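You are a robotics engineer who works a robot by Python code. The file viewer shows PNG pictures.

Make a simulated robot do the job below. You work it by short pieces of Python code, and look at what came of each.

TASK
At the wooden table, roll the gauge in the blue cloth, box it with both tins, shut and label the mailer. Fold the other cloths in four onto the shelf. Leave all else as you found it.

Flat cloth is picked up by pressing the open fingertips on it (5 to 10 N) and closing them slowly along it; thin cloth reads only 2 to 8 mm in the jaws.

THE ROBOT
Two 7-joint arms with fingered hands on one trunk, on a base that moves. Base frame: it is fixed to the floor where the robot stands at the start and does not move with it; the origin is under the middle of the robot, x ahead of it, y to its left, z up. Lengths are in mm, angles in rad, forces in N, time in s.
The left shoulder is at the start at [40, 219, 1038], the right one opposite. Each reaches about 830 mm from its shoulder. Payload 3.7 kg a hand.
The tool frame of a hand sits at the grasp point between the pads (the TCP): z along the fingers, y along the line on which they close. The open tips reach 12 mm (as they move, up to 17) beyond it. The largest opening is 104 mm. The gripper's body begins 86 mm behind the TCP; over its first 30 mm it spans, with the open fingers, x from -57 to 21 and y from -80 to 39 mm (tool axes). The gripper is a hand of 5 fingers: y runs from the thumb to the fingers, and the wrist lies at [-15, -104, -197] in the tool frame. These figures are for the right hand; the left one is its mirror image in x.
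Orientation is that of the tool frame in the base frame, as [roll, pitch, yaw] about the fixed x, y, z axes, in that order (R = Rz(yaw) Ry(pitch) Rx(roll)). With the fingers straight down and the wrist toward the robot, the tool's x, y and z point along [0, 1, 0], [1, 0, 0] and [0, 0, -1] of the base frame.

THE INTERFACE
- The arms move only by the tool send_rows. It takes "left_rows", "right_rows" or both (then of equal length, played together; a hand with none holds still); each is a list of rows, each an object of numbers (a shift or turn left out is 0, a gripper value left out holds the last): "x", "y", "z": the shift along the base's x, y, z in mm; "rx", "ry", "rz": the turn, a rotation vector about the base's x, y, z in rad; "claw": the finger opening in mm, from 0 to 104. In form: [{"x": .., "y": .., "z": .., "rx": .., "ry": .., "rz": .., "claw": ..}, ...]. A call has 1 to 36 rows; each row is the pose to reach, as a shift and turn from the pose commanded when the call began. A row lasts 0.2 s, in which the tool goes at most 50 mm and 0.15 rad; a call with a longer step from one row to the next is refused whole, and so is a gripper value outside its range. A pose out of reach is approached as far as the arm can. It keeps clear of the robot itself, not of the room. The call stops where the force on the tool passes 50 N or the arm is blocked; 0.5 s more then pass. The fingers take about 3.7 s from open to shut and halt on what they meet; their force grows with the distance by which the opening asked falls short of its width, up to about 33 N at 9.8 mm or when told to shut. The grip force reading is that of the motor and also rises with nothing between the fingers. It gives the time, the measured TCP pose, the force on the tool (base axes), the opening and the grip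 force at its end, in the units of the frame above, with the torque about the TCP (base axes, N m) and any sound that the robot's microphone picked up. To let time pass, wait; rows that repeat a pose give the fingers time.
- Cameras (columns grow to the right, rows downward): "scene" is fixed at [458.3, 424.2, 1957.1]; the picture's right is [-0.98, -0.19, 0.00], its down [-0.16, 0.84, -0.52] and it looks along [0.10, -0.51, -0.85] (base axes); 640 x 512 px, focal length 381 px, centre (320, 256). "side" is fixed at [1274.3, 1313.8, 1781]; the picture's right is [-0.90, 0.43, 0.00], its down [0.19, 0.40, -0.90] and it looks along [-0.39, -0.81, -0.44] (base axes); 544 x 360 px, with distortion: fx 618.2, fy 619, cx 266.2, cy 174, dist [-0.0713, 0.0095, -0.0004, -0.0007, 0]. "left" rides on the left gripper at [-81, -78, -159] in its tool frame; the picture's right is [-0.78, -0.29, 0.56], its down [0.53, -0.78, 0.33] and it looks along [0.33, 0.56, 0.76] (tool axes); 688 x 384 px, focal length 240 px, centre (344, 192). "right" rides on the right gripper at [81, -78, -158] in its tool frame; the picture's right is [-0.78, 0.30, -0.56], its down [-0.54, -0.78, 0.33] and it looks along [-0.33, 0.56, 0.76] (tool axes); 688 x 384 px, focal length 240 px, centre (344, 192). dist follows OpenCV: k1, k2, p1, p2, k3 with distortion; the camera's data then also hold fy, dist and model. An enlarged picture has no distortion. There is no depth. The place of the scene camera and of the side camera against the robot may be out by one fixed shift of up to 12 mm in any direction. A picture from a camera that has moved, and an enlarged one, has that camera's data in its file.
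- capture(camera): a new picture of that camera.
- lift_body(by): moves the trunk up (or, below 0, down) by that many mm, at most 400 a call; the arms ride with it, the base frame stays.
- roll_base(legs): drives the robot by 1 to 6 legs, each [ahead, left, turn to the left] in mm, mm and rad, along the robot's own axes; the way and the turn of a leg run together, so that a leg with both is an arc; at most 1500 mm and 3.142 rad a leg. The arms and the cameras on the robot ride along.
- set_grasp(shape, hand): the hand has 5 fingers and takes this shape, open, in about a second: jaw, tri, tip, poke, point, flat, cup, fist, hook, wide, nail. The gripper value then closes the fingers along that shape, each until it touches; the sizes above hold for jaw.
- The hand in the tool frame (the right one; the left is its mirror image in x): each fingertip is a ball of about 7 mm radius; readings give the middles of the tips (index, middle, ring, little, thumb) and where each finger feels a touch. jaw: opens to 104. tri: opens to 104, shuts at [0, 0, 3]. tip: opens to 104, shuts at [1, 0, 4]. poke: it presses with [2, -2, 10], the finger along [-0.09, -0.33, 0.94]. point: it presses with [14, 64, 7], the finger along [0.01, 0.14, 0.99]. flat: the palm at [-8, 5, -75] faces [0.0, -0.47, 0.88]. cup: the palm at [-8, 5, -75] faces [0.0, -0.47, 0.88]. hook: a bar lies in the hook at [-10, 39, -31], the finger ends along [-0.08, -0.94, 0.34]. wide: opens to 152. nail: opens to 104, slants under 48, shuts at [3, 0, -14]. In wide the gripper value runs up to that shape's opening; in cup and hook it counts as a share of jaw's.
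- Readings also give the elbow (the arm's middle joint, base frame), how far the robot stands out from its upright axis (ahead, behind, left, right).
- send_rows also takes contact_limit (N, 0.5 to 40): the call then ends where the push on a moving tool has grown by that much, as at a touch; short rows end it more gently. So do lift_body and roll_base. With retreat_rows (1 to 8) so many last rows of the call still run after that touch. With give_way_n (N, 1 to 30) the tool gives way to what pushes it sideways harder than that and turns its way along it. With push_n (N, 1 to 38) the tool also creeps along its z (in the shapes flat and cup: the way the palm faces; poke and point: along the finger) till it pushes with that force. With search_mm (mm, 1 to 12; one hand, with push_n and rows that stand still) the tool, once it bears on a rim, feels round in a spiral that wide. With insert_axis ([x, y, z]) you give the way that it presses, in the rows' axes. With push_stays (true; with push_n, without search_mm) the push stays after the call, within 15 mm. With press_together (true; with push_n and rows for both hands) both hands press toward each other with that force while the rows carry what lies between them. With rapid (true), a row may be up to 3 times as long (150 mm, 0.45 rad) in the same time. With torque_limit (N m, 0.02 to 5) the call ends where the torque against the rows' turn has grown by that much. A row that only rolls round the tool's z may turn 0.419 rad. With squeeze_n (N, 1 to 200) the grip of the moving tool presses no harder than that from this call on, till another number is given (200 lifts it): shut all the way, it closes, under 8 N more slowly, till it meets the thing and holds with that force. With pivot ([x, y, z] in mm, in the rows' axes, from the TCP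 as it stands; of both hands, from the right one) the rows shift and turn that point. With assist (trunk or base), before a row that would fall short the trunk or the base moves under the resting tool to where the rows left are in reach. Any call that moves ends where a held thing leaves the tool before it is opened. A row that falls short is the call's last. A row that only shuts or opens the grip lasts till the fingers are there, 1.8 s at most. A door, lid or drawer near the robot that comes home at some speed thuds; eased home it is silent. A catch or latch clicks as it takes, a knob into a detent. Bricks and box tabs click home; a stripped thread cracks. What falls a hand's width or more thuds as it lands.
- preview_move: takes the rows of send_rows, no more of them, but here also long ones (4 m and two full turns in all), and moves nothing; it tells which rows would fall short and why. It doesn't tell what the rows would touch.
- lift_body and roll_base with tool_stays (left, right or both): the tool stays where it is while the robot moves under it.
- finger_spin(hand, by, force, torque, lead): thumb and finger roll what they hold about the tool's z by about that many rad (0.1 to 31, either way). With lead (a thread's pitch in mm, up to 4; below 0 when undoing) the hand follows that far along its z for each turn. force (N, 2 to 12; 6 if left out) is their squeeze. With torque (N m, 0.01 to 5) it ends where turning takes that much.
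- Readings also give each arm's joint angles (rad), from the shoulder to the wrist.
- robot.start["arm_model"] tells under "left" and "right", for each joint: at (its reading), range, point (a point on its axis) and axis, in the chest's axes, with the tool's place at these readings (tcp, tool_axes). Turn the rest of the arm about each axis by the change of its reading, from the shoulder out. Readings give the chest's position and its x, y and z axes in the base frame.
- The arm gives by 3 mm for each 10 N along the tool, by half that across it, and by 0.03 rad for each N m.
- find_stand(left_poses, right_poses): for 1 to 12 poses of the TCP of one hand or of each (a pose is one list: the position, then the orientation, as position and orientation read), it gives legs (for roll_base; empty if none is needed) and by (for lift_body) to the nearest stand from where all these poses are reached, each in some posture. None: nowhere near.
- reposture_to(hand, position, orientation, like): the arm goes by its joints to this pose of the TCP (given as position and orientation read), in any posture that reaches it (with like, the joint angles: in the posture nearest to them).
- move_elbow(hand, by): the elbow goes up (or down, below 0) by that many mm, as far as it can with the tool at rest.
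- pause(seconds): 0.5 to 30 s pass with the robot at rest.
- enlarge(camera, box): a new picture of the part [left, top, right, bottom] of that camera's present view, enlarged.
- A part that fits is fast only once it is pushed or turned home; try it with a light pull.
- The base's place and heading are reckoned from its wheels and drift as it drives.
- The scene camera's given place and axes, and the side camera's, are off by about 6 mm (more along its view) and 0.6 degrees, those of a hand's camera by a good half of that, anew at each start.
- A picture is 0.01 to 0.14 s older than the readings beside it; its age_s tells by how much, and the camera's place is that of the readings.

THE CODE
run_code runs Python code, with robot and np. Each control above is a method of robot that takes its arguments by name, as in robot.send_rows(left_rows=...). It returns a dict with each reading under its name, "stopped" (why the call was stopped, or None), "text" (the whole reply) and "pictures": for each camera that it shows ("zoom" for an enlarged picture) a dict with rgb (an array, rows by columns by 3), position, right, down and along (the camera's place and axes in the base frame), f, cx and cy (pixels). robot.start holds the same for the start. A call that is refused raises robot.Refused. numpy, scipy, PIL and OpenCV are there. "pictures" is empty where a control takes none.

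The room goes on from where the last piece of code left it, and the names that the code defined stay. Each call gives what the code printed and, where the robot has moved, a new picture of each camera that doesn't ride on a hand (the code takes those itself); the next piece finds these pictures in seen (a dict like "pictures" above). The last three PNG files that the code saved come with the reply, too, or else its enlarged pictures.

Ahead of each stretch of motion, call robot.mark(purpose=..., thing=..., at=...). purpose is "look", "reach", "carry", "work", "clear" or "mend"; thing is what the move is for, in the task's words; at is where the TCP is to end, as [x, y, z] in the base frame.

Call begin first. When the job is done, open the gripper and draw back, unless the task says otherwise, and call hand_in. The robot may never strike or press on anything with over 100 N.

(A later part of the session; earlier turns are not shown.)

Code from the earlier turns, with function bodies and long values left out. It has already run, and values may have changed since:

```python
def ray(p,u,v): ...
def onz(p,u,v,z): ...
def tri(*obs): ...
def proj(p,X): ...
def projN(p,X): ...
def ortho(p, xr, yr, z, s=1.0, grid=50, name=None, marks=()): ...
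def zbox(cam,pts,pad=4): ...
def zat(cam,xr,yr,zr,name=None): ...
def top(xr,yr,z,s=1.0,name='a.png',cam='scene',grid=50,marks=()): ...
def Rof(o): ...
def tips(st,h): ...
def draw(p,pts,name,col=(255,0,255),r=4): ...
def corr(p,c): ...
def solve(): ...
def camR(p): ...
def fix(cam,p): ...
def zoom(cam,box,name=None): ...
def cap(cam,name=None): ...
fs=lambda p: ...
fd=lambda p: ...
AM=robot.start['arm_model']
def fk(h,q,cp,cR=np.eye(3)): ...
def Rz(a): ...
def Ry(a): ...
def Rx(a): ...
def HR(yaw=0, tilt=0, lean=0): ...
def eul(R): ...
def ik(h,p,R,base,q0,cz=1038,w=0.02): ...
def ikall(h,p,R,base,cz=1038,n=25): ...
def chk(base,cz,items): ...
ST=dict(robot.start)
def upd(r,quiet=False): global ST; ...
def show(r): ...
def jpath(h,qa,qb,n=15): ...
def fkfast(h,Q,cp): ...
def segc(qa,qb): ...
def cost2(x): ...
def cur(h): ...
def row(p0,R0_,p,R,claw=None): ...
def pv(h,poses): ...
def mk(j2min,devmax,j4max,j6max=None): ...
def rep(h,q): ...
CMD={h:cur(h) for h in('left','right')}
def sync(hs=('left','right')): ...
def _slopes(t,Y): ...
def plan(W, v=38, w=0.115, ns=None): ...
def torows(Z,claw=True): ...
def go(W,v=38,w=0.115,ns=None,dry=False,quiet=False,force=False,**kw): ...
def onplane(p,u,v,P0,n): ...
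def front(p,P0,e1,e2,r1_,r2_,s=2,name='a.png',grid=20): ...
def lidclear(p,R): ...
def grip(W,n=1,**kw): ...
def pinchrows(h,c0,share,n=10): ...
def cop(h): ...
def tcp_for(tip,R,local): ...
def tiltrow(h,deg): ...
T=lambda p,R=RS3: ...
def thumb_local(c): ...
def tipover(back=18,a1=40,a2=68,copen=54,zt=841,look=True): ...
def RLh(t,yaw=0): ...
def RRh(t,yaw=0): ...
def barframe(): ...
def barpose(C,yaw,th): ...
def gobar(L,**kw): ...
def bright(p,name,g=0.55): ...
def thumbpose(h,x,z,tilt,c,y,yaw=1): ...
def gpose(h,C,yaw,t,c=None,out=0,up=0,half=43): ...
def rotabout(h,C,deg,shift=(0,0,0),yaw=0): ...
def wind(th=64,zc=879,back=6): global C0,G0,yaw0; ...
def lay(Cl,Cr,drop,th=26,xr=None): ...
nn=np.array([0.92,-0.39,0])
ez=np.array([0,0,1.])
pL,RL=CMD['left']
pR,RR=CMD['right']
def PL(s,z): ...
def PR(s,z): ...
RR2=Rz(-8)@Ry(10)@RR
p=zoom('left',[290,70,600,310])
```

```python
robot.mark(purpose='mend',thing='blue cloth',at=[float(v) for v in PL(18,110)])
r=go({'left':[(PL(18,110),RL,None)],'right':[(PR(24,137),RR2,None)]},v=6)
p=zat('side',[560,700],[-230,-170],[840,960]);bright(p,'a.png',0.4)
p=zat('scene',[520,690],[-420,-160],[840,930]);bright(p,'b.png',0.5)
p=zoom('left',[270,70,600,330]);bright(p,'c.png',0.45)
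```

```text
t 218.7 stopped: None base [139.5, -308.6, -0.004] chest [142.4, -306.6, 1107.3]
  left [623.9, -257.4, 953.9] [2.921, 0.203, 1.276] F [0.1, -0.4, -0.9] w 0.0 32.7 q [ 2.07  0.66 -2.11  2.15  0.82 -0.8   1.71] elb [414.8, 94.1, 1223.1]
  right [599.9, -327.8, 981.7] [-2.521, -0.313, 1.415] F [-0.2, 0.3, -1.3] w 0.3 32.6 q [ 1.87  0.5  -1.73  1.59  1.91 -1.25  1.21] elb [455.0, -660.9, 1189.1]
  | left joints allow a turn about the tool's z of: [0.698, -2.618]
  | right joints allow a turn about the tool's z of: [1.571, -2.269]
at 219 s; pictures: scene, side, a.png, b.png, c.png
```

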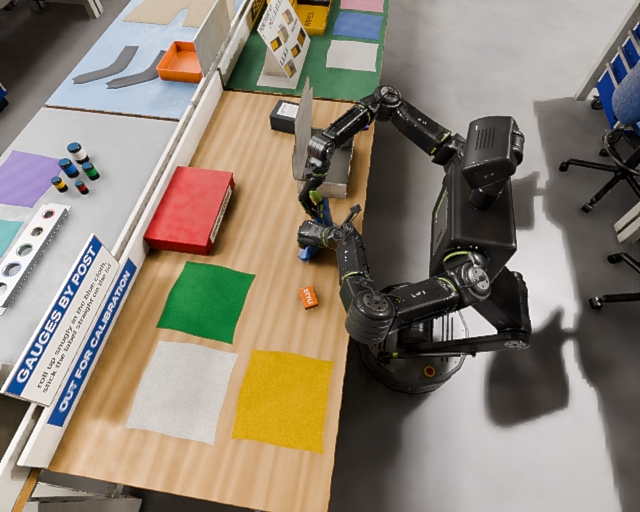

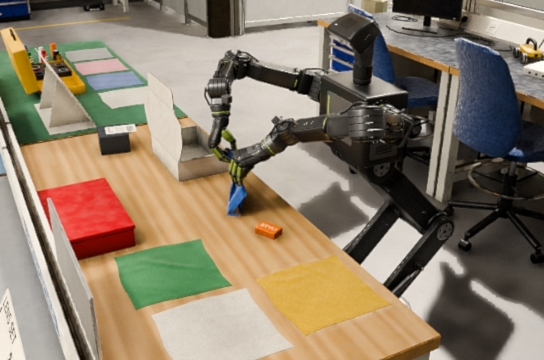

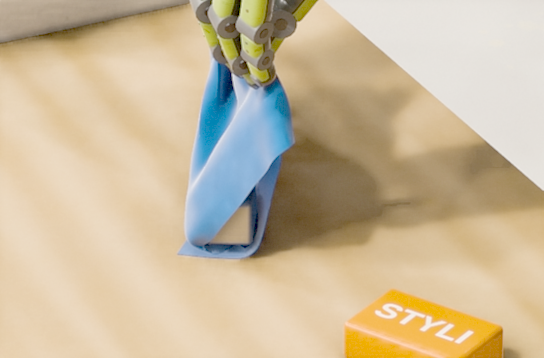

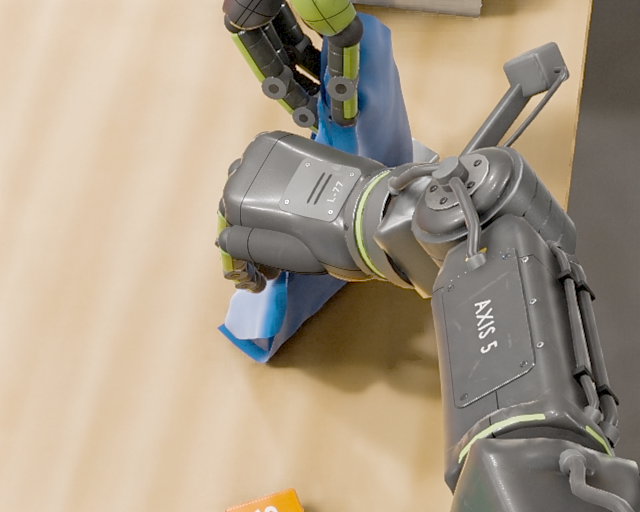

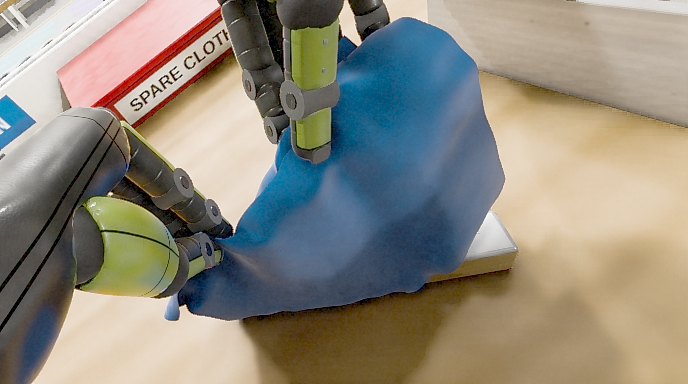

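```python
print(ST['trunk travel'] if 'trunk travel' in ST else [k for k in ST])
robot.mark(purpose='mend',thing='blue cloth',at=[625,-215,1075])
r=go({'left':[((626,-245,1000),RL,None),((625,-215,1075),RL,None)],'right':[((603,-320,1010),RR2,None),((603,-294,1075),RR2,None)]},v=[9,16])
p=zat('side',[540,700],[-380,-150],[840,1100]);bright(p,'a.png',0.5)
p=zat('scene',[500,700],[-420,-120],[840,1080]);bright(p,'b.png',0.6)
p=cap('left');bright(p,'c.png',0.6)
```

```text
['stopped', 'text', 'time_s', 'left_position', 'left_orientation', 'left_contact_force', 'left_ft_torque', 'left_gripper_width', 'left_gripper_force', 'left_shape', 'left_fingertips', 'left_joint angles', 'left_elbow', 'right_position', 'right_orientation', 'right_contact_force', 'right_ft_torque', 'right_gripper_width', 'right_gripper_force', 'right_shape', 'right_fingertips', 'right_joint angles', 'right_elbow', 'trunk travel left (down, up)', 'robot x, y, heading', 'stands out', 'chest position', 'chest axes', 'pictures', 'arm_model', "right joints allow a turn about the tool's z of", "left joints allow a turn about the tool's z of", 'left_touch', 'stopped in row 7 (left hand)', 'stopped in row 4 (left hand)', 'left_mean force', 'right_mean force', 'stopped in row 10 (left hand)', 'stopped in row 2 (left hand)', 'right_touch']
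t 222.1 stopped: None base [139.5, -308.6, -0.004] chest [142.2, -305.9, 1107.9]
  left [625.3, -214.4, 1074.9] [2.921, 0.201, 1.275] F [0.3, -0.4, -0.4] w 0.0 33.2 q [ 2.39  0.79 -2.09  2.08  1.4  -0.78  1.25] elb [349.9, 125.2, 1274.0]
  right [603.6, -293.8, 1075.5] [-2.525, -0.312, 1.414] F [-0.5, 0.2, -0.1] w 0.3 32.6 q [ 1.98  0.36 -1.62  1.4   2.02 -1.43  1.21] elb [458.0, -620.8, 1229.0]
  | left joints allow a turn about the tool's z of: [3.491, -2.793]
  | right joints allow a turn about the tool's z of: [1.047, -2.269]
at 222 s; pictures: scene, side, a.png, b.png, c.png
```

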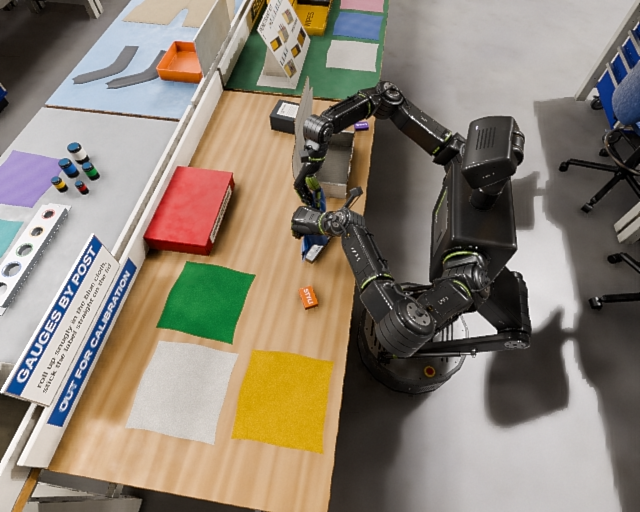

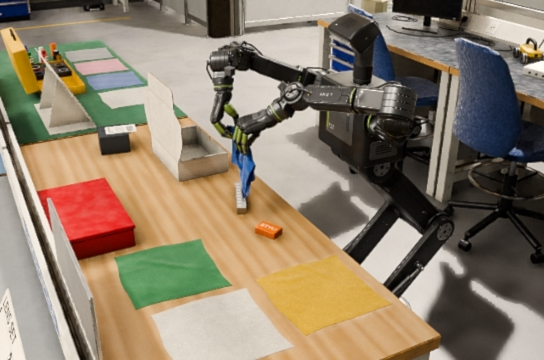

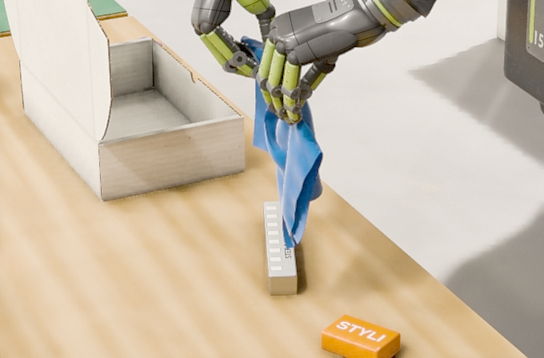

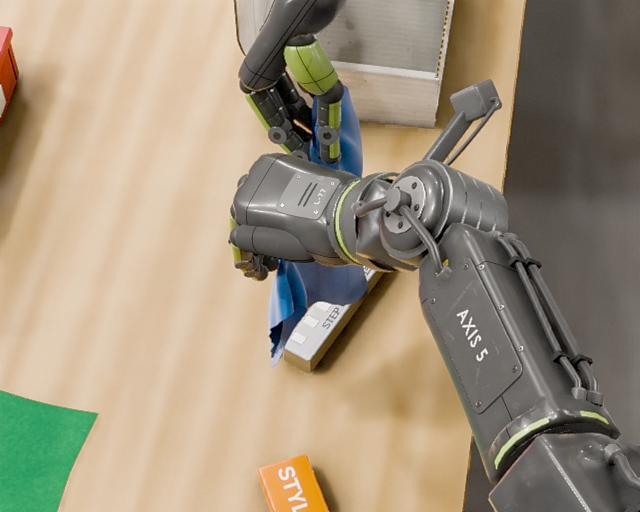

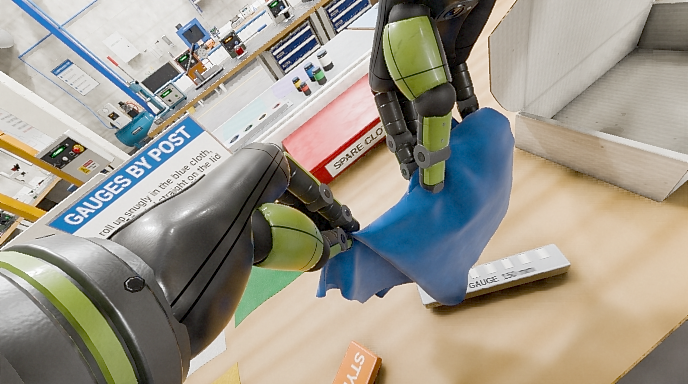

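```python
print(ST['trunk travel left (down, up)'])
ps=zat('side',[580,660],[-330,-180],[880,1100]);bright(ps,'a.png',0.5)
pl=zoom('left',[290,90,600,330]);bright(pl,'b.png',0.5)
pr=cap('right');bright(pr,'c.png',0.6)
```

```text
[-345.0, 126.0]
at 222 s; pictures: a.png, b.png, c.png
```

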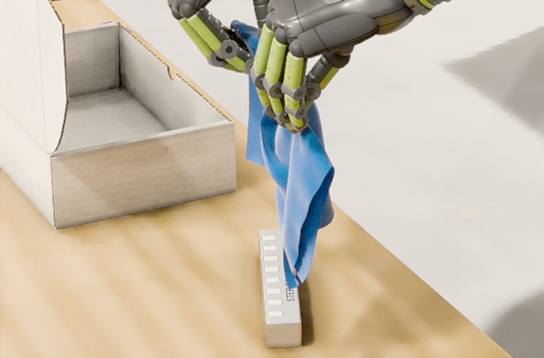

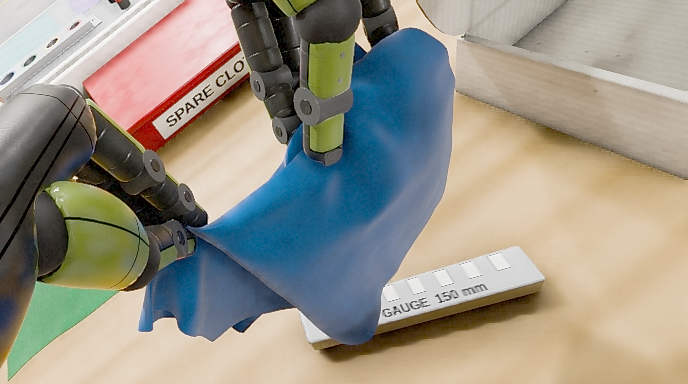

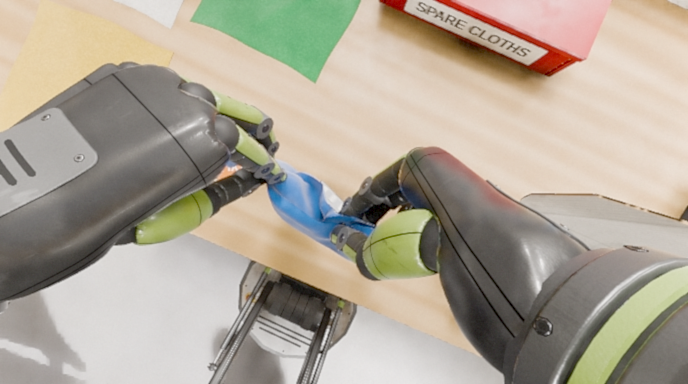

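```python
WL=[((625,-212,1085),RL,None),((615,-205,1140),HR(-20,-10,15),None),((605,-205,1200),HR(-20,-28,20),None)]
WR=[((604,-296,1085),RR2,30),((595,-365,1085),HR(0,-25,-35),45),((595,-350,1000),HR(0,-10,-62),60)]
go({'left':WL,'right':WR},ns=[3,1,1],dry=True)
base=(139.5,-308.6,0)
qg=np.array(ST['left_joint angles'])
chk(base,1107,[('L top','left',WL[-1][0],WL[-1][1]),('L side','left',(600,-250,950),HR(0,-10,62))])
qg=np.array(ST['right_joint angles'])
chk(base,1107,[('R stand','right',WR[-1][0],WR[-1][1]),('R grab','right',(600,-215,960),HR(0,-10,-62)),('R top','right',(600,-300,1220),HR(20,-28,-20))])
print(AM['left']['range'])
```

```text
rows 19 every row is in reach
base (139.5, -308.6, 0) 1107
   L top err 0 m 0.47 [ 1.77  0.96 -1.06  2.04  1.4  -1.08  0.91] elb [ 369.  162. 1156.] wr [ 467.  -68. 1310.]
   L side err 0 m 0.34 [ 0.43  0.77 -0.52  2.17  0.92 -0.69  1.17] elb [292. 126. 901.] wr [ 483.  -69. 1010.]
base (139.5, -308.6, 0) 1107
   R stand err 0 m 0.28 [ 0.58  0.75 -0.55  2.23  0.89 -0.82  1.33] elb [ 323. -736.  919.] wr [ 478. -531. 1060.]
   R grab err 0 m 0.43 [ 0.65  0.37 -0.85  2.08  0.41 -0.89  1.52] elb [ 372. -627.  877.] wr [ 483. -396. 1020.]
   R top err 0 m 0.54 [ 1.92  0.64 -1.18  1.97  1.23 -1.15  1.19] elb [ 425. -701. 1206.] wr [ 462. -437. 1330.]
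[[-1.15192, 2.96706], [-0.40143, 2.56563], [-2.56563, 2.56563], [0.03491, 2.51327], [-2.86234, 2.86234], [-2.00713, 2.00713], [-3.00197, 3.00197]]
at 222 s; pictures: scene, side
```

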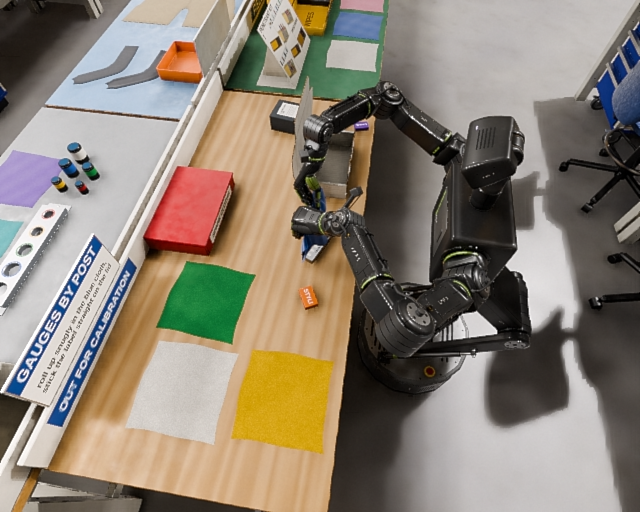

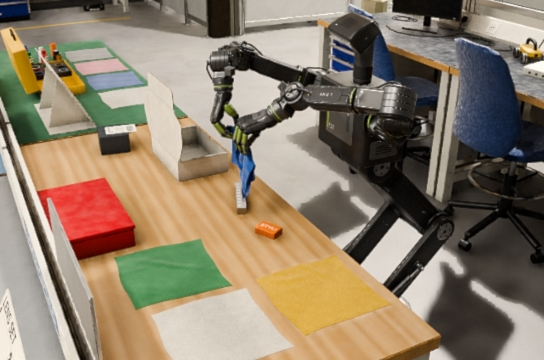

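```python
WL=[((625,-212,1085),RL,None),((615,-205,1145),HR(-20,-10,15),None),((605,-205,1220),HR(-20,-28,20),None)]
WR=[((604,-296,1085),RR2,30),((595,-365,1085),HR(0,-25,-35),45),((595,-345,1025),HR(0,-10,-58),60)]
robot.mark(purpose='mend',thing='blue cloth',at=[595,-345,1025])
r=go({'left':WL,'right':WR},ns=[3,1,1])
ps=zat('side',[560,660],[-300,-150],[920,1240]);bright(ps,'a.png',0.5)
pr=cap('right');bright(pr,'b.png',0.6)
pl=cap('left');bright(pl,'c.png',0.6)
```

```text
t 227.0 stopped: None base [139.5, -308.6, -0.004] chest [141.2, -306.6, 1106.7]
  left [605.1, -205.0, 1220.1] [2.625, 0.305, 1.052] F [0.3, -0.4, -0.5] w 0.0 33.3 q [ 2.52  0.98 -1.92  2.01  1.68 -0.69  0.91] elb [300.2, 164.1, 1260.0]
  right [595.3, -344.4, 1025.3] [2.828, -0.991, 1.828] F [0.0, -0.4, -0.2] w 58.8 0.0 q [ 1.62  1.03 -1.66  2.26  0.57 -0.51  2.15] elb [358.1, -788.2, 1115.0]
  | left joints allow a turn about the tool's z of: [3.316, -2.967]
  | right joints allow a turn about the tool's z of: [2.793, -6.283]
at 227 s; pictures: scene, side, a.png, b.png, c.png
```

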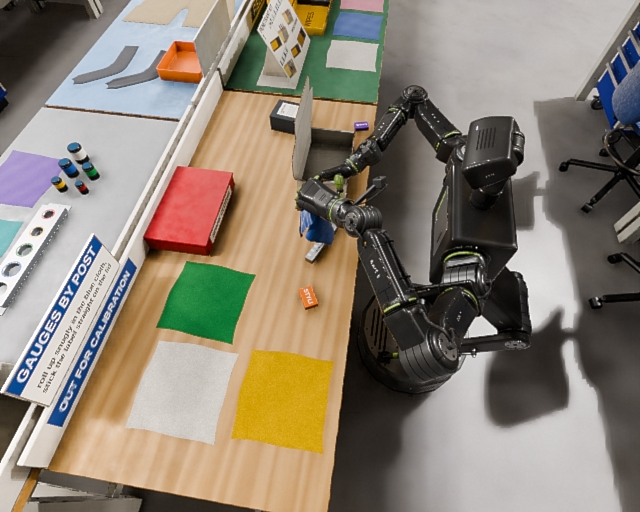

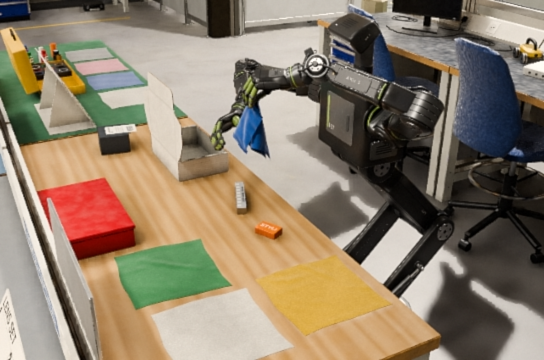

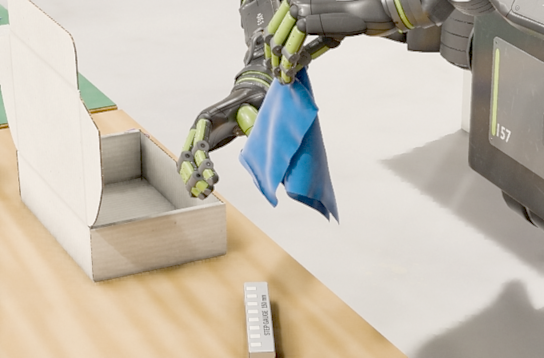

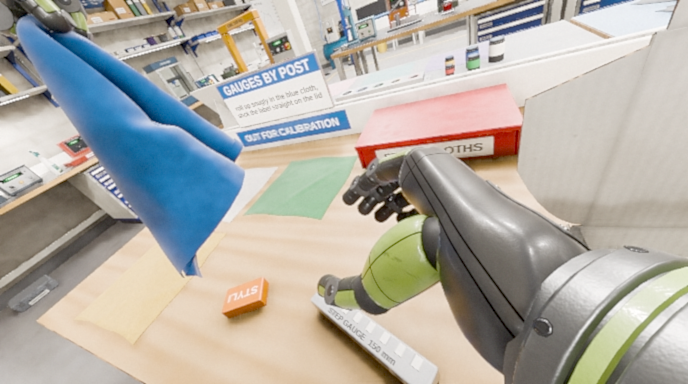

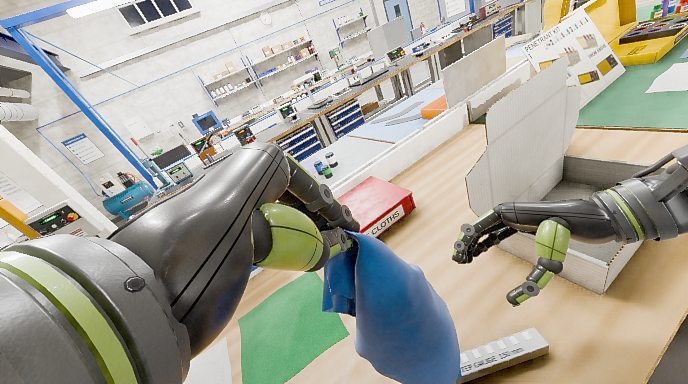

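```python
ps=zoom('side',[208,84,308,162]);bright(ps,'a.png',0.5)
pr=zoom('right',[70,150,320,290]);bright(pr,'b.png',0.5)
pc=zoom('scene',[275,190,365,262]);bright(pc,'c.png',0.6)
```

```text
at 228 s; pictures: a.png, b.png, c.png
```

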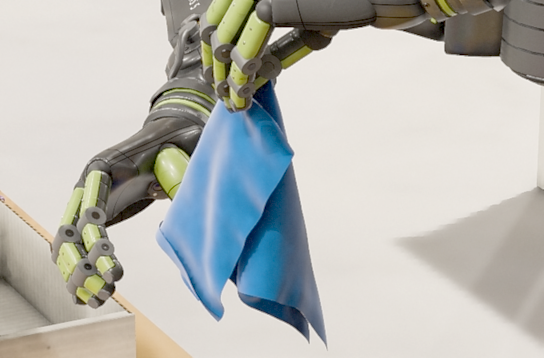

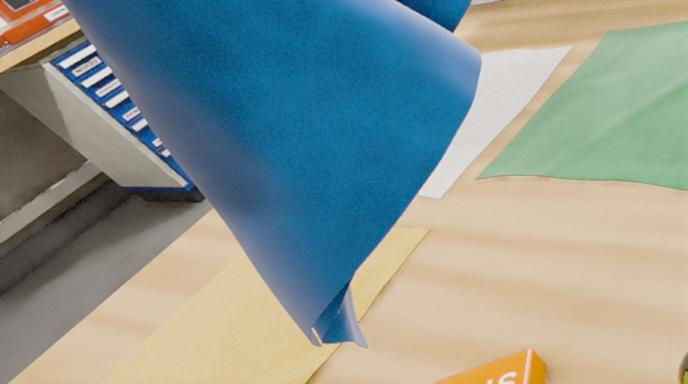

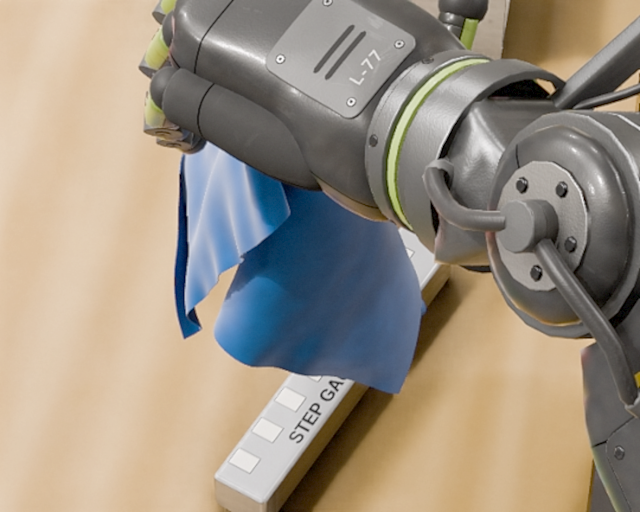

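```python
P0=cur('left')[0]+np.array([-2,5,0])+cur('left')[1][:,2]*3.5
def T(n,*o):
    X,e=tri(*o);print(n,X.round(),e,'dist from pinch %.0f'%np.linalg.norm(X-P0));return X
T('K1 side/scene',(ps,326,349),(pc,397,393))
T('K1 side/right a',(ps,326,349),(pr,365,346));T('K1 side/right b',(ps,326,349),(pr,318,345))
T('K2 side/right a',(ps,309,342),(pr,365,346));T('K2 side/right b',(ps,309,342),(pr,318,345))
T('K3',(ps,219,320),(pc,185,337));T('K3b',(ps,219,320),(pc,197,330))
T('edge',(ps,293,153),(pc,290,215))
T('fold',(ps,238,292),(pc,222,345));T('fold',(ps,238,292),(pr,480,60));T('fold',(ps,160,237),(pr,480,60))
pr2=zoom('right',[165,240,225,285]);bright(pr2,'a.png',0.45)
ps2=zoom('side',[232,128,282,164]);bright(ps2,'b.png',0.45)
pl=zoom('left',[290,220,490,384]);bright(pl,'c.png',0.45)
```

```text
K1 side/scene [ 545. -192. 1026.] [0.4, 0.4] dist from pinch 201
K1 side/right a [ 539. -211. 1017.] [2.4, 2.4] dist from pinch 211
K1 side/right b [ 538. -201. 1022.] [2.9, 2.9] dist from pinch 206
K2 side/right a [ 542. -219. 1020.] [2.5, 2.5] dist from pinch 207
K2 side/right b [ 541. -210. 1025.] [7.7, 7.7] dist from pinch 202
K3 [ 629. -173. 1070.] [0.3, 0.3] dist from pinch 152
K3b [ 626. -180. 1066.] [0.0, 0.0] dist from pinch 154
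edge [ 584. -162. 1177.] [0.0, 0.0] dist from pinch 60
fold [ 615. -165. 1086.] [4.8, 4.8] dist from pinch 136
fold [ 611. -228. 1068.] [17.8, 17.8] dist from pinch 151
fold [ 618. -266. 1086.] [10.9, 10.9] dist from pinch 147
at 228 s; pictures: a.png, b.png, c.png
```

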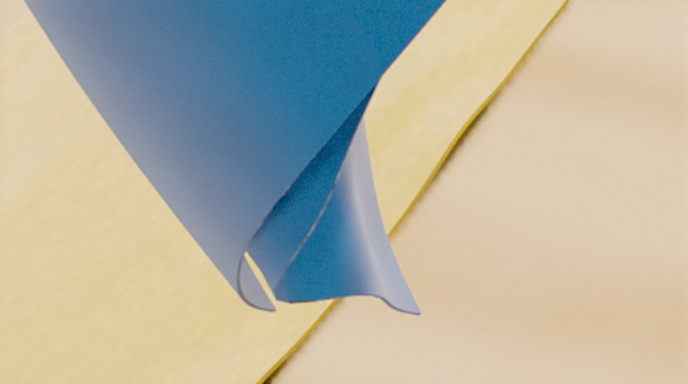

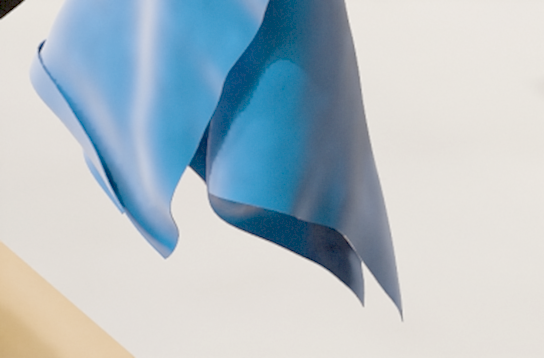

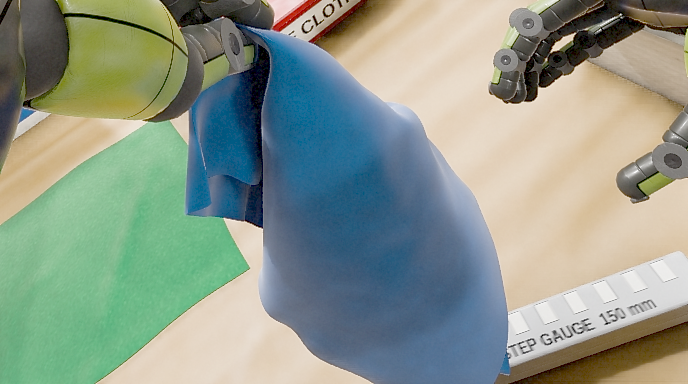

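```python
pc2=zoom('scene',[310,215,350,251]);bright(pc2,'a.png',0.5)
T('K2 side/scene',(ps,309,342),(pc,424,312))
for nm,a in [('K1',(402,320)),('K2',(363,305)),('bend',(345,235)),('fold',(210,200))]:
    for b in [(420,315),(275,310),(283,300),(243,255),(380,297)]:
        X,e=tri((ps2,*a),(pr2,*b));print(nm,b,X.round(),e,'scene',proj(pc2,X).round(),'left',proj(pl,X).round())
```

```text
K2 side/scene [ 539. -240. 1012.] [4.2, 4.2] dist from pinch 219
K1 (420, 315) [ 539. -211. 1016.] [3.0, 3.0] scene [374. 388.] left [496. 445.]
K1 (275, 310) [ 538. -201. 1021.] [2.3, 2.3] scene [370. 413.] left [478. 460.]
K1 (283, 300) [ 539. -201. 1021.] [1.8, 1.8] scene [367. 413.] left [476. 459.]
K1 (243, 255) [ 541. -194. 1024.] [2.3, 2.3] scene [350. 428.] left [458. 461.]
K1 (380, 297) [ 540. -207. 1018.] [1.9, 1.9] scene [367. 397.] left [486. 448.]
K2 (420, 315) [ 542. -220. 1019.] [2.3, 2.3] scene [366. 343.] left [502. 418.]
K2 (275, 310) [ 541. -210. 1024.] [7.4, 7.4] scene [363. 367.] left [486. 432.]
K2 (283, 300) [ 542. -210. 1024.] [6.9, 6.9] scene [360. 367.] left [484. 431.]
K2 (243, 255) [ 544. -203. 1028.] [7.3, 7.3] scene [343. 381.] left [467. 433.]
K2 (380, 297) [ 543. -216. 1021.] [3.3, 3.3] scene [359. 353.] left [493. 421.]
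bend (420, 315) [ 538. -241. 1033.] [2.6, 2.6] scene [405. 228.] left [541. 378.]
bend (275, 310) [ 537. -232. 1038.] [7.2, 7.2] scene [403. 249.] left [527. 390.]
bend (283, 300) [ 538. -232. 1038.] [6.8, 6.8] scene [400. 249.] left [525. 389.]
bend (243, 255) [ 540. -226. 1041.] [7.2, 7.2] scene [385. 262.] left [510. 391.]
bend (380, 297) [ 539. -237. 1035.] [3.6, 3.6] scene [399. 237.] left [533. 380.]
fold (420, 315) [ 551. -265. 1042.] [21.6, 21.6] scene [363. 103.] left [549. 299.]
fold (275, 310) [ 550. -259. 1046.] [25.7, 25.7] scene [363. 115.] left [540. 307.]
fold (283, 300) [ 551. -258. 1046.] [25.3, 25.3] scene [360. 117.] left [538. 306.]
fold (243, 255) [ 553. -253. 1049.] [25.6, 25.6] scene [347. 127.] left [525. 308.]
fold (380, 297) [ 552. -262. 1043.] [22.4, 22.4] scene [358. 109.] left [542. 301.]
at 228 s; pictures: a.png
```

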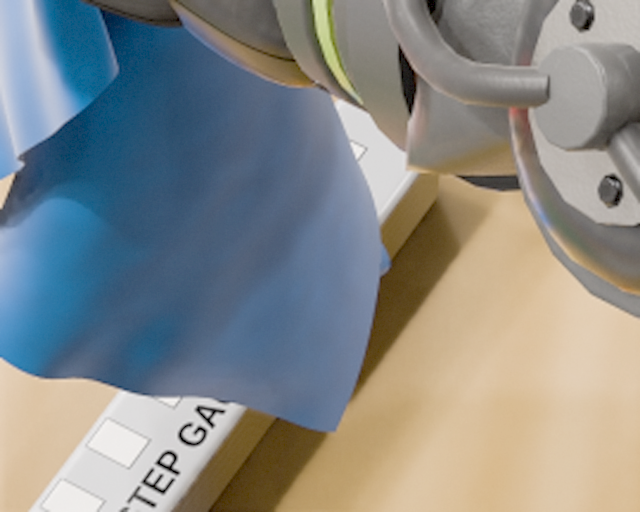

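```python
robot.mark(purpose='mend',thing='blue cloth',at=[570,-305,1024])
r=go({'left':[((605,-205,1220),HR(20,-28,20),None)],'right':[((570,-305,1024),HR(0,-5,-84),36)]},w=0.09)
robot.pause(seconds=0.8)
ps=zat('side',[540,640],[-310,-200],[990,1100]);bright(ps,'a.png',0.5)
pr=zoom('right',[180,150,430,330]);bright(pr,'b.png',0.5)
pc=zat('scene',[520,660],[-330,-160],[1000,1100]);bright(pc,'c.png',0.6)
```

```text
t 230.3 stopped: None base [139.5, -308.6, -0.004] chest [141.0, -306.9, 1106.9]
  left [605.7, -205.3, 1219.9] [2.627, 0.307, 1.747] F [0.3, -0.1, -0.4] w 0.0 33.7 q [ 2.66  0.65 -1.93  2.11  1.28 -1.31  1.88] elb [310.9, 88.2, 1337.8]
  right [570.4, -305.3, 1024.1] [2.513, -1.437, 2.193] F [-0.1, -0.3, -0.6] w 37.0 0.1 q [ 1.    0.94 -1.24  2.26  0.03 -0.34  2.62] elb [351.0, -773.2, 1003.9]
  | left joints allow a turn about the tool's z of: [4.189, -2.094]
  | right joints allow a turn about the tool's z of: [2.967, -6.283]
at 231 s; pictures: scene, side, a.png, b.png, c.png
```

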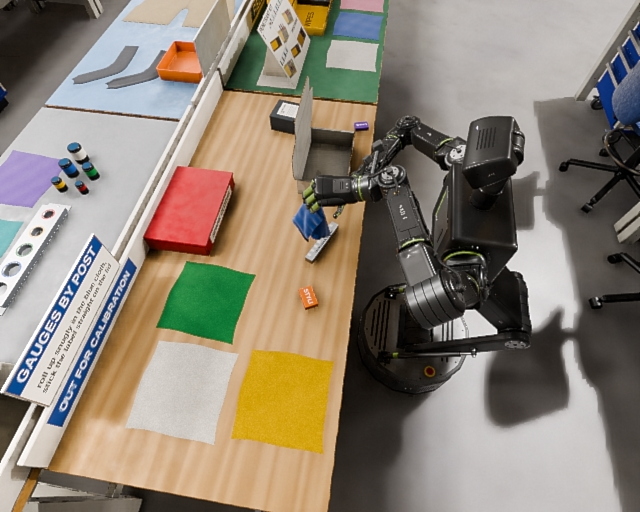

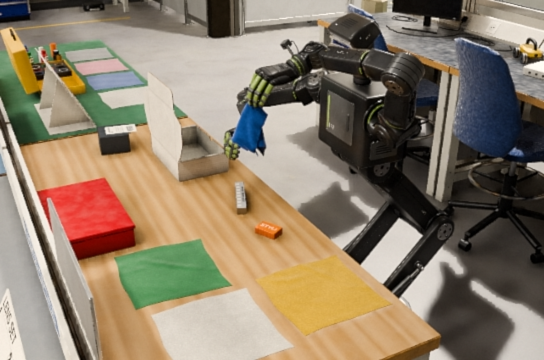

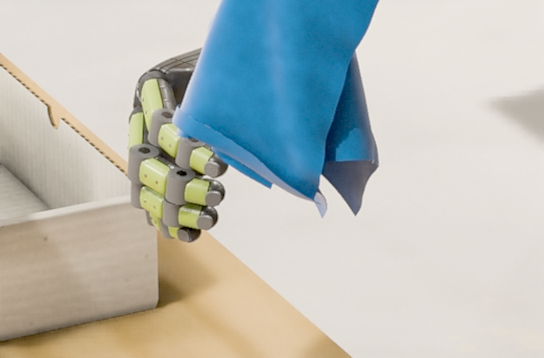

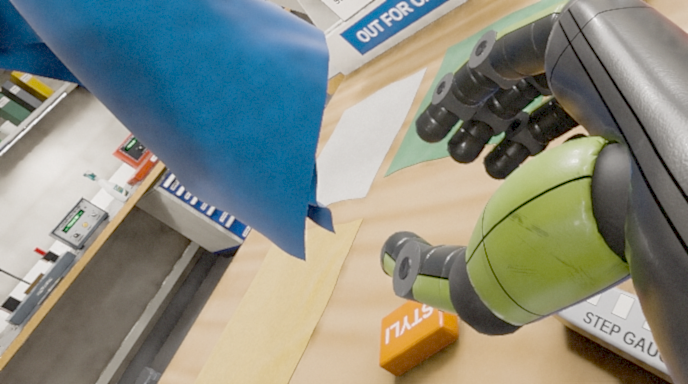

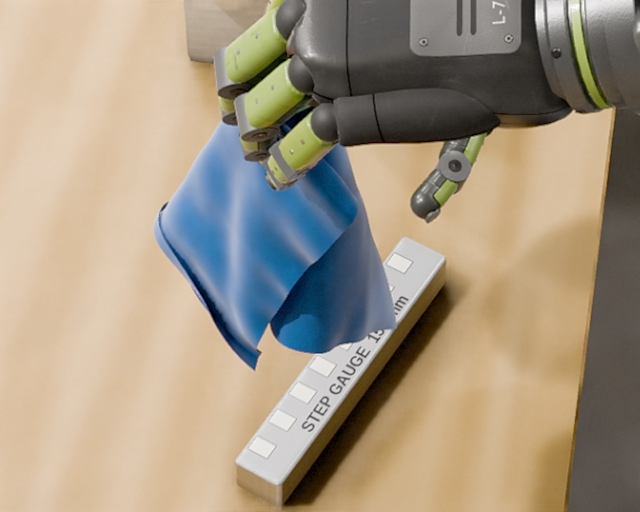

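```python
P0=cur('left')[0]+np.array([-2,5,0])+cur('left')[1][:,2]*3.5
tp=tips(ST,'right');print(tp.round(1))
for i in range(5): print(i,'side',proj(ps,tp[i]).round(),'right',proj(pr,tp[i]).round(),'scene',proj(pc,tp[i]).round())
T('K1',(ps,378,166),(pc,394,329));T('K1',(ps,378,166),(pr,305,259));T('K1',(pc,394,329),(pr,305,259))
T('K2',(ps,355,215),(pr,333,232));T('K2 alt',(ps,355,215),(pr,305,259));T('K1 alt',(ps,378,166),(pr,333,232))
T('thumb',(pc,424,203),(pr,403,252));T('index',(ps,213,167),(pr,434,124));T('mid',(ps,211,193),(pr,464,146));T('ring',(ps,205,218),(pr,500,162))
pr2=zoom('right',[270,210,340,262]);bright(pr2,'a.png',0.45)
ps2=zat('side',[550,590],[-260,-220],[1010,1050]);bright(ps2,'b.png',0.45)
```

```text
[[ 594.9 -301.2 1031.2]
 [ 596.5 -302.3 1014.6]
 [ 597.5 -307.8  999.3]
 [ 601.2 -322.1  985.3]
 [ 544.9 -302.7 1021.5]]
0 side [225. 170.] right [433. 126.] scene [337. 184.]
1 side [222. 199.] right [464. 147.] scene [334. 202.]
2 side [217. 222.] right [498. 164.] scene [334. 212.]
3 side [200. 237.] right [548. 170.] scene [332. 206.]
4 side [311. 170.] right [405. 253.] scene [436. 209.]
K1 [ 551. -201. 1063.] [3.0, 3.0] dist from pinch 163
K1 [ 531. -260. 1037.] [5.0, 5.0] dist from pinch 203
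K1 [ 549. -226. 1022.] [3.8, 3.8] dist from pinch 205
K2 [ 554. -239. 1022.] [4.4, 4.4] dist from pinch 205
K2 alt [ 547. -235. 1024.] [3.7, 3.7] dist from pinch 205
K1 alt [ 537. -264. 1036.] [12.1, 12.1] dist from pinch 204
thumb [ 548. -303. 1023.] [3.3, 3.3] dist from pinch 227
index [ 598. -303. 1032.] [2.9, 2.9] dist from pinch 211
mid [ 598. -305. 1016.] [3.1, 3.1] dist from pinch 226
ring [ 600. -310. 1000.] [2.8, 2.8] dist from pinch 243
at 231 s; pictures: a.png, b.png
```

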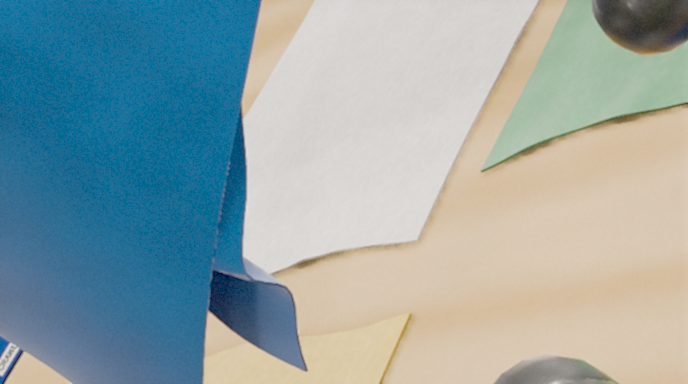

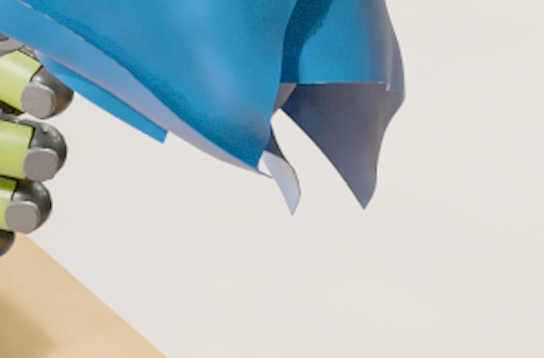

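```python
K2=T('K2',(ps,323+12,218+4),(pr,333,234));K1=T('K1',(ps,355+12,215+4),(pr,305,261));T('K1',(pc,394+12,329+6),(pr,305,261))
for X in (K1,K2): print(proj(pc,X)-[12,6])
T('K2 bend',(ps,320+12,200+4),(pr,329,210))
```

```text
K2 [ 559. -239. 1020.] [1.3, 1.3] dist from pinch 206
K1 [ 545. -231. 1023.] [1.2, 1.2] dist from pinch 206
K1 [ 546. -225. 1021.] [1.0, 1.0] dist from pinch 207
[400.42 318.4 ]
[373.7 303.1]
K2 bend [ 563. -242. 1029.] [1.8, 1.8] dist from pinch 197
at 231 s; pictures: none, as the robot has not moved
```

```python
Rg=HR(0,-5,-84)
robot.mark(purpose='reach',thing='blue cloth',at=[570,-241,1031])
r=go({'right':[((570,-262,1010),Rg,24),((570,-242,1012),Rg,24),((570,-240,1031),Rg,24)]},v=[22,12,7])
ps=zat('side',[550,590],[-260,-220],[1010,1050]);bright(ps,'a.png',0.45)
pr=zoom('right',[280,190,400,275]);bright(pr,'b.png',0.45)
pc=zat('scene',[520,620],[-290,-190],[1000,1050]);bright(pc,'c.png',0.6)
```

```text
t 233.3 stopped: None base [139.5, -308.6, -0.004] chest [141.2, -306.6, 1106.9]
  left [605.5, -205.0, 1219.9] [2.627, 0.307, 1.747] F [0.5, -0.1, -0.5] w 0.0 32.8 q [ 2.66  0.65 -1.93  2.11  1.28 -1.31  1.88] elb [310.9, 88.2, 1337.8]
  right [569.9, -239.8, 1030.6] [2.508, -1.433, 2.2] F [-0.1, -0.5, -0.5] w 24.6 0.1 q [ 1.02  0.71 -1.25  2.22  0.05 -0.54  2.55] elb [396.9, -718.9, 981.2]
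  | right joints allow a turn about the tool's z of: [2.793, -6.283]
at 233 s; pictures: scene, side, a.png, b.png, c.png
```

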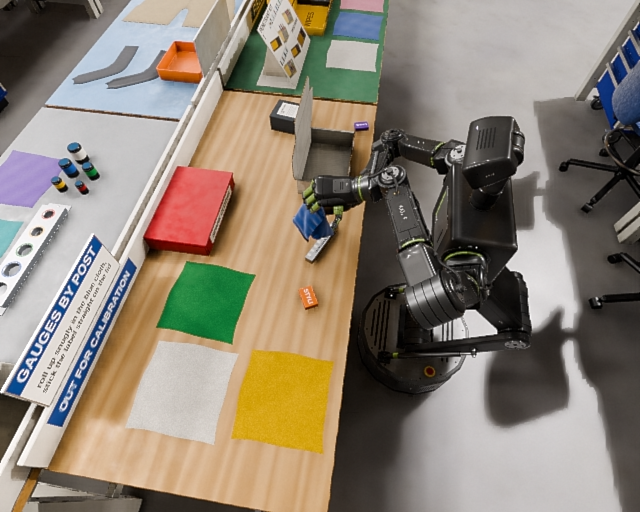

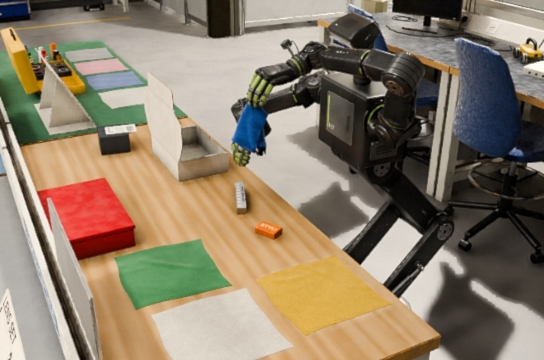

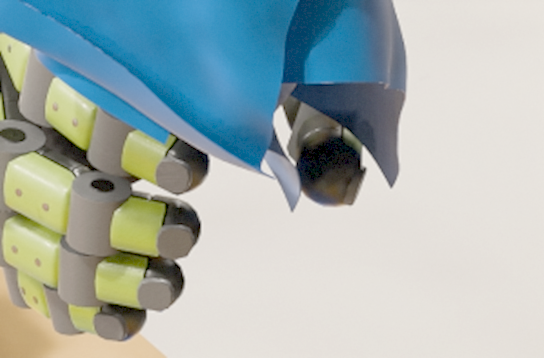

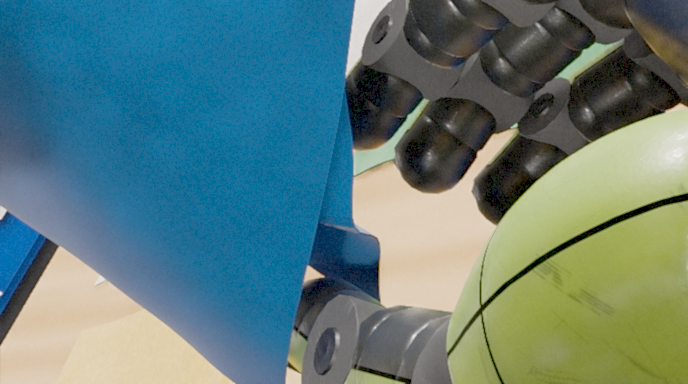

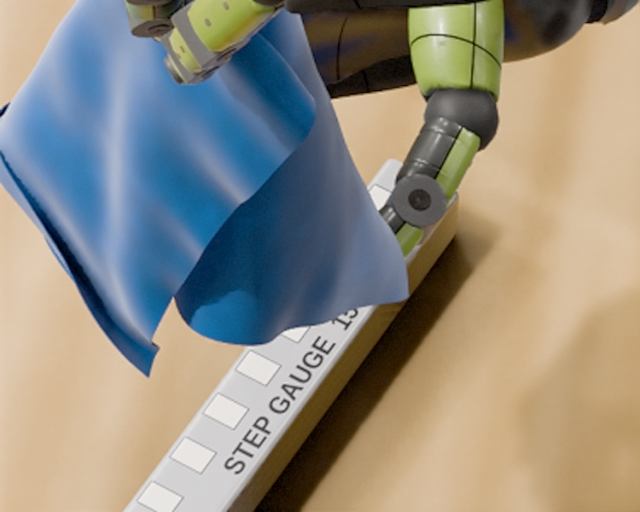

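```python
robot.mark(purpose='reach',thing='blue cloth',at=[561,-239,1034])
r=go({'right':[((561,-239,1034),Rg,0),((561,-239,1034),Rg,0)]},ns=[4,2])
ps=zat('side',[550,590],[-260,-220],[1010,1050]);bright(ps,'a.png',0.45)
pr=zoom('right',[280,190,400,275]);bright(pr,'b.png',0.45)
```

```text
t 235.0 stopped: None base [139.5, -308.6, -0.004] chest [141.2, -306.7, 1106.9]
  left [605.6, -205.1, 1219.9] [2.627, 0.307, 1.747] F [0.4, -0.2, -0.4] w 0.0 33.2 q [ 2.66  0.65 -1.93  2.11  1.28 -1.31  1.88] elb [310.9, 88.2, 1337.8]
  right [561.1, -238.8, 1033.9] [2.498, -1.434, 2.21] F [-0.3, -0.3, -0.3] w 0.0 13.5 q [ 1.02  0.71 -1.25  2.25  0.05 -0.57  2.55] elb [397.2, -718.8, 979.8]
  | left_mean force: [0.48, -0.17, -0.36]
  | right_mean force: [-0.12, -0.39, -0.3]
  | right joints allow a turn about the tool's z of: [2.793, -6.283]
at 235 s; pictures: scene, side, a.png, b.png
```

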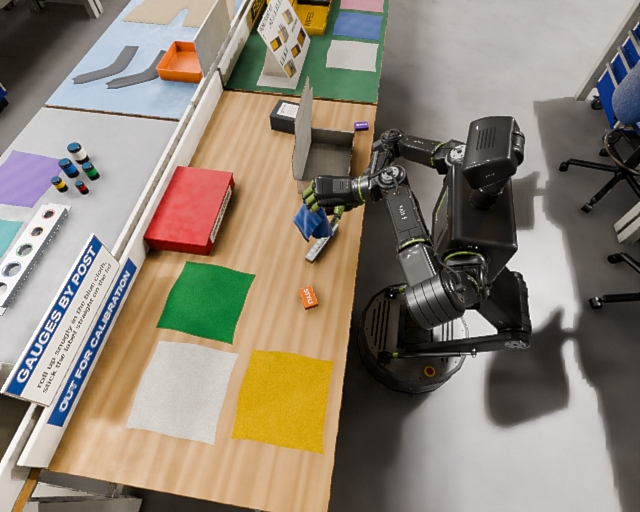

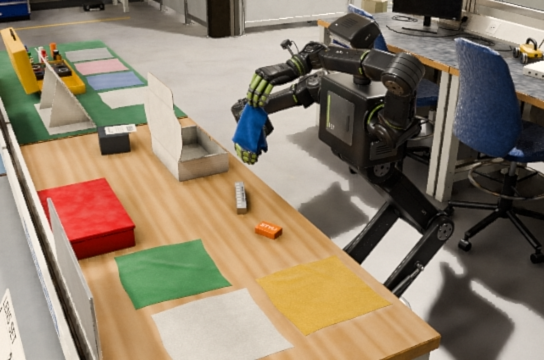

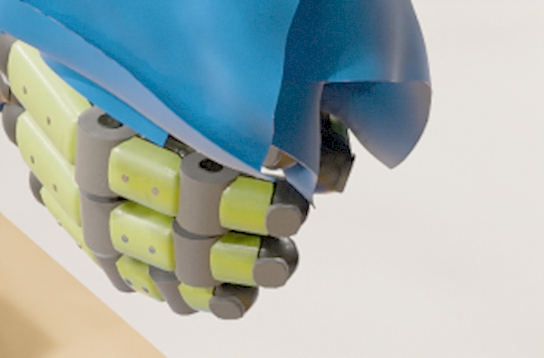

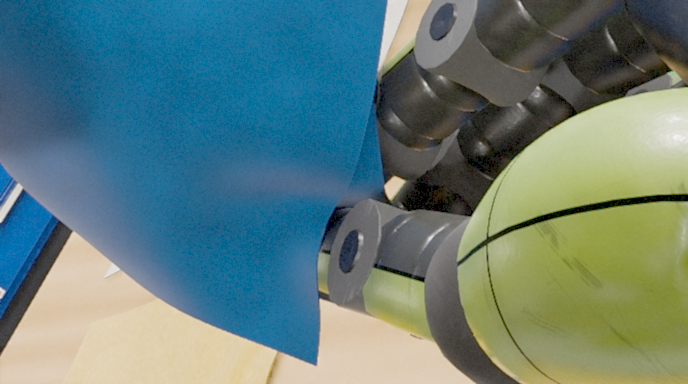

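```python
robot.mark(purpose='mend',thing='blue cloth',at=[590,-300,1200])
r=go({'right':[((570,-285,1065),HR(0,-8,-72),None),((585,-315,1140),HR(5,-15,-45),None),((590,-300,1205),HR(10,-25,-25),None)],
      'left':[((605,-185,1210),HR(10,-28,25),None),((608,-135,1160),HR(0,-20,35),None),((610,-130,1125),HR(-5,-15,40),None)]},v=26,w=0.11)
ps=zat('side',[540,660],[-330,-110],[930,1230]);bright(ps,'a.png',0.5)
pl=cap('left');bright(pl,'b.png',0.6)
pr=cap('right');bright(pr,'c.png',0.6)
```

```text
t 238.8 stopped: None base [139.5, -308.6, -0.004] chest [141.2, -306.0, 1107.5]
  left [609.9, -129.8, 1124.9] [2.808, 0.667, 1.272] F [0.3, -0.7, 0.0] w 0.0 32.8 q [ 2.32  1.27 -1.97  2.07  1.75 -0.64  0.93] elb [268.8, 210.0, 1177.1]
  right [590.9, -299.9, 1204.8] [2.672, -0.394, 1.934] F [0.3, -0.1, -0.7] w 0.0 32.9 q [ 2.26  0.67 -1.58  2.05  1.27 -0.99  1.56] elb [380.0, -707.9, 1274.0]
  | left joints allow a turn about the tool's z of: [3.316, -2.793]
  | right joints allow a turn about the tool's z of: [2.443, -3.84]
at 239 s; pictures: scene, side, a.png, b.png, c.png
```

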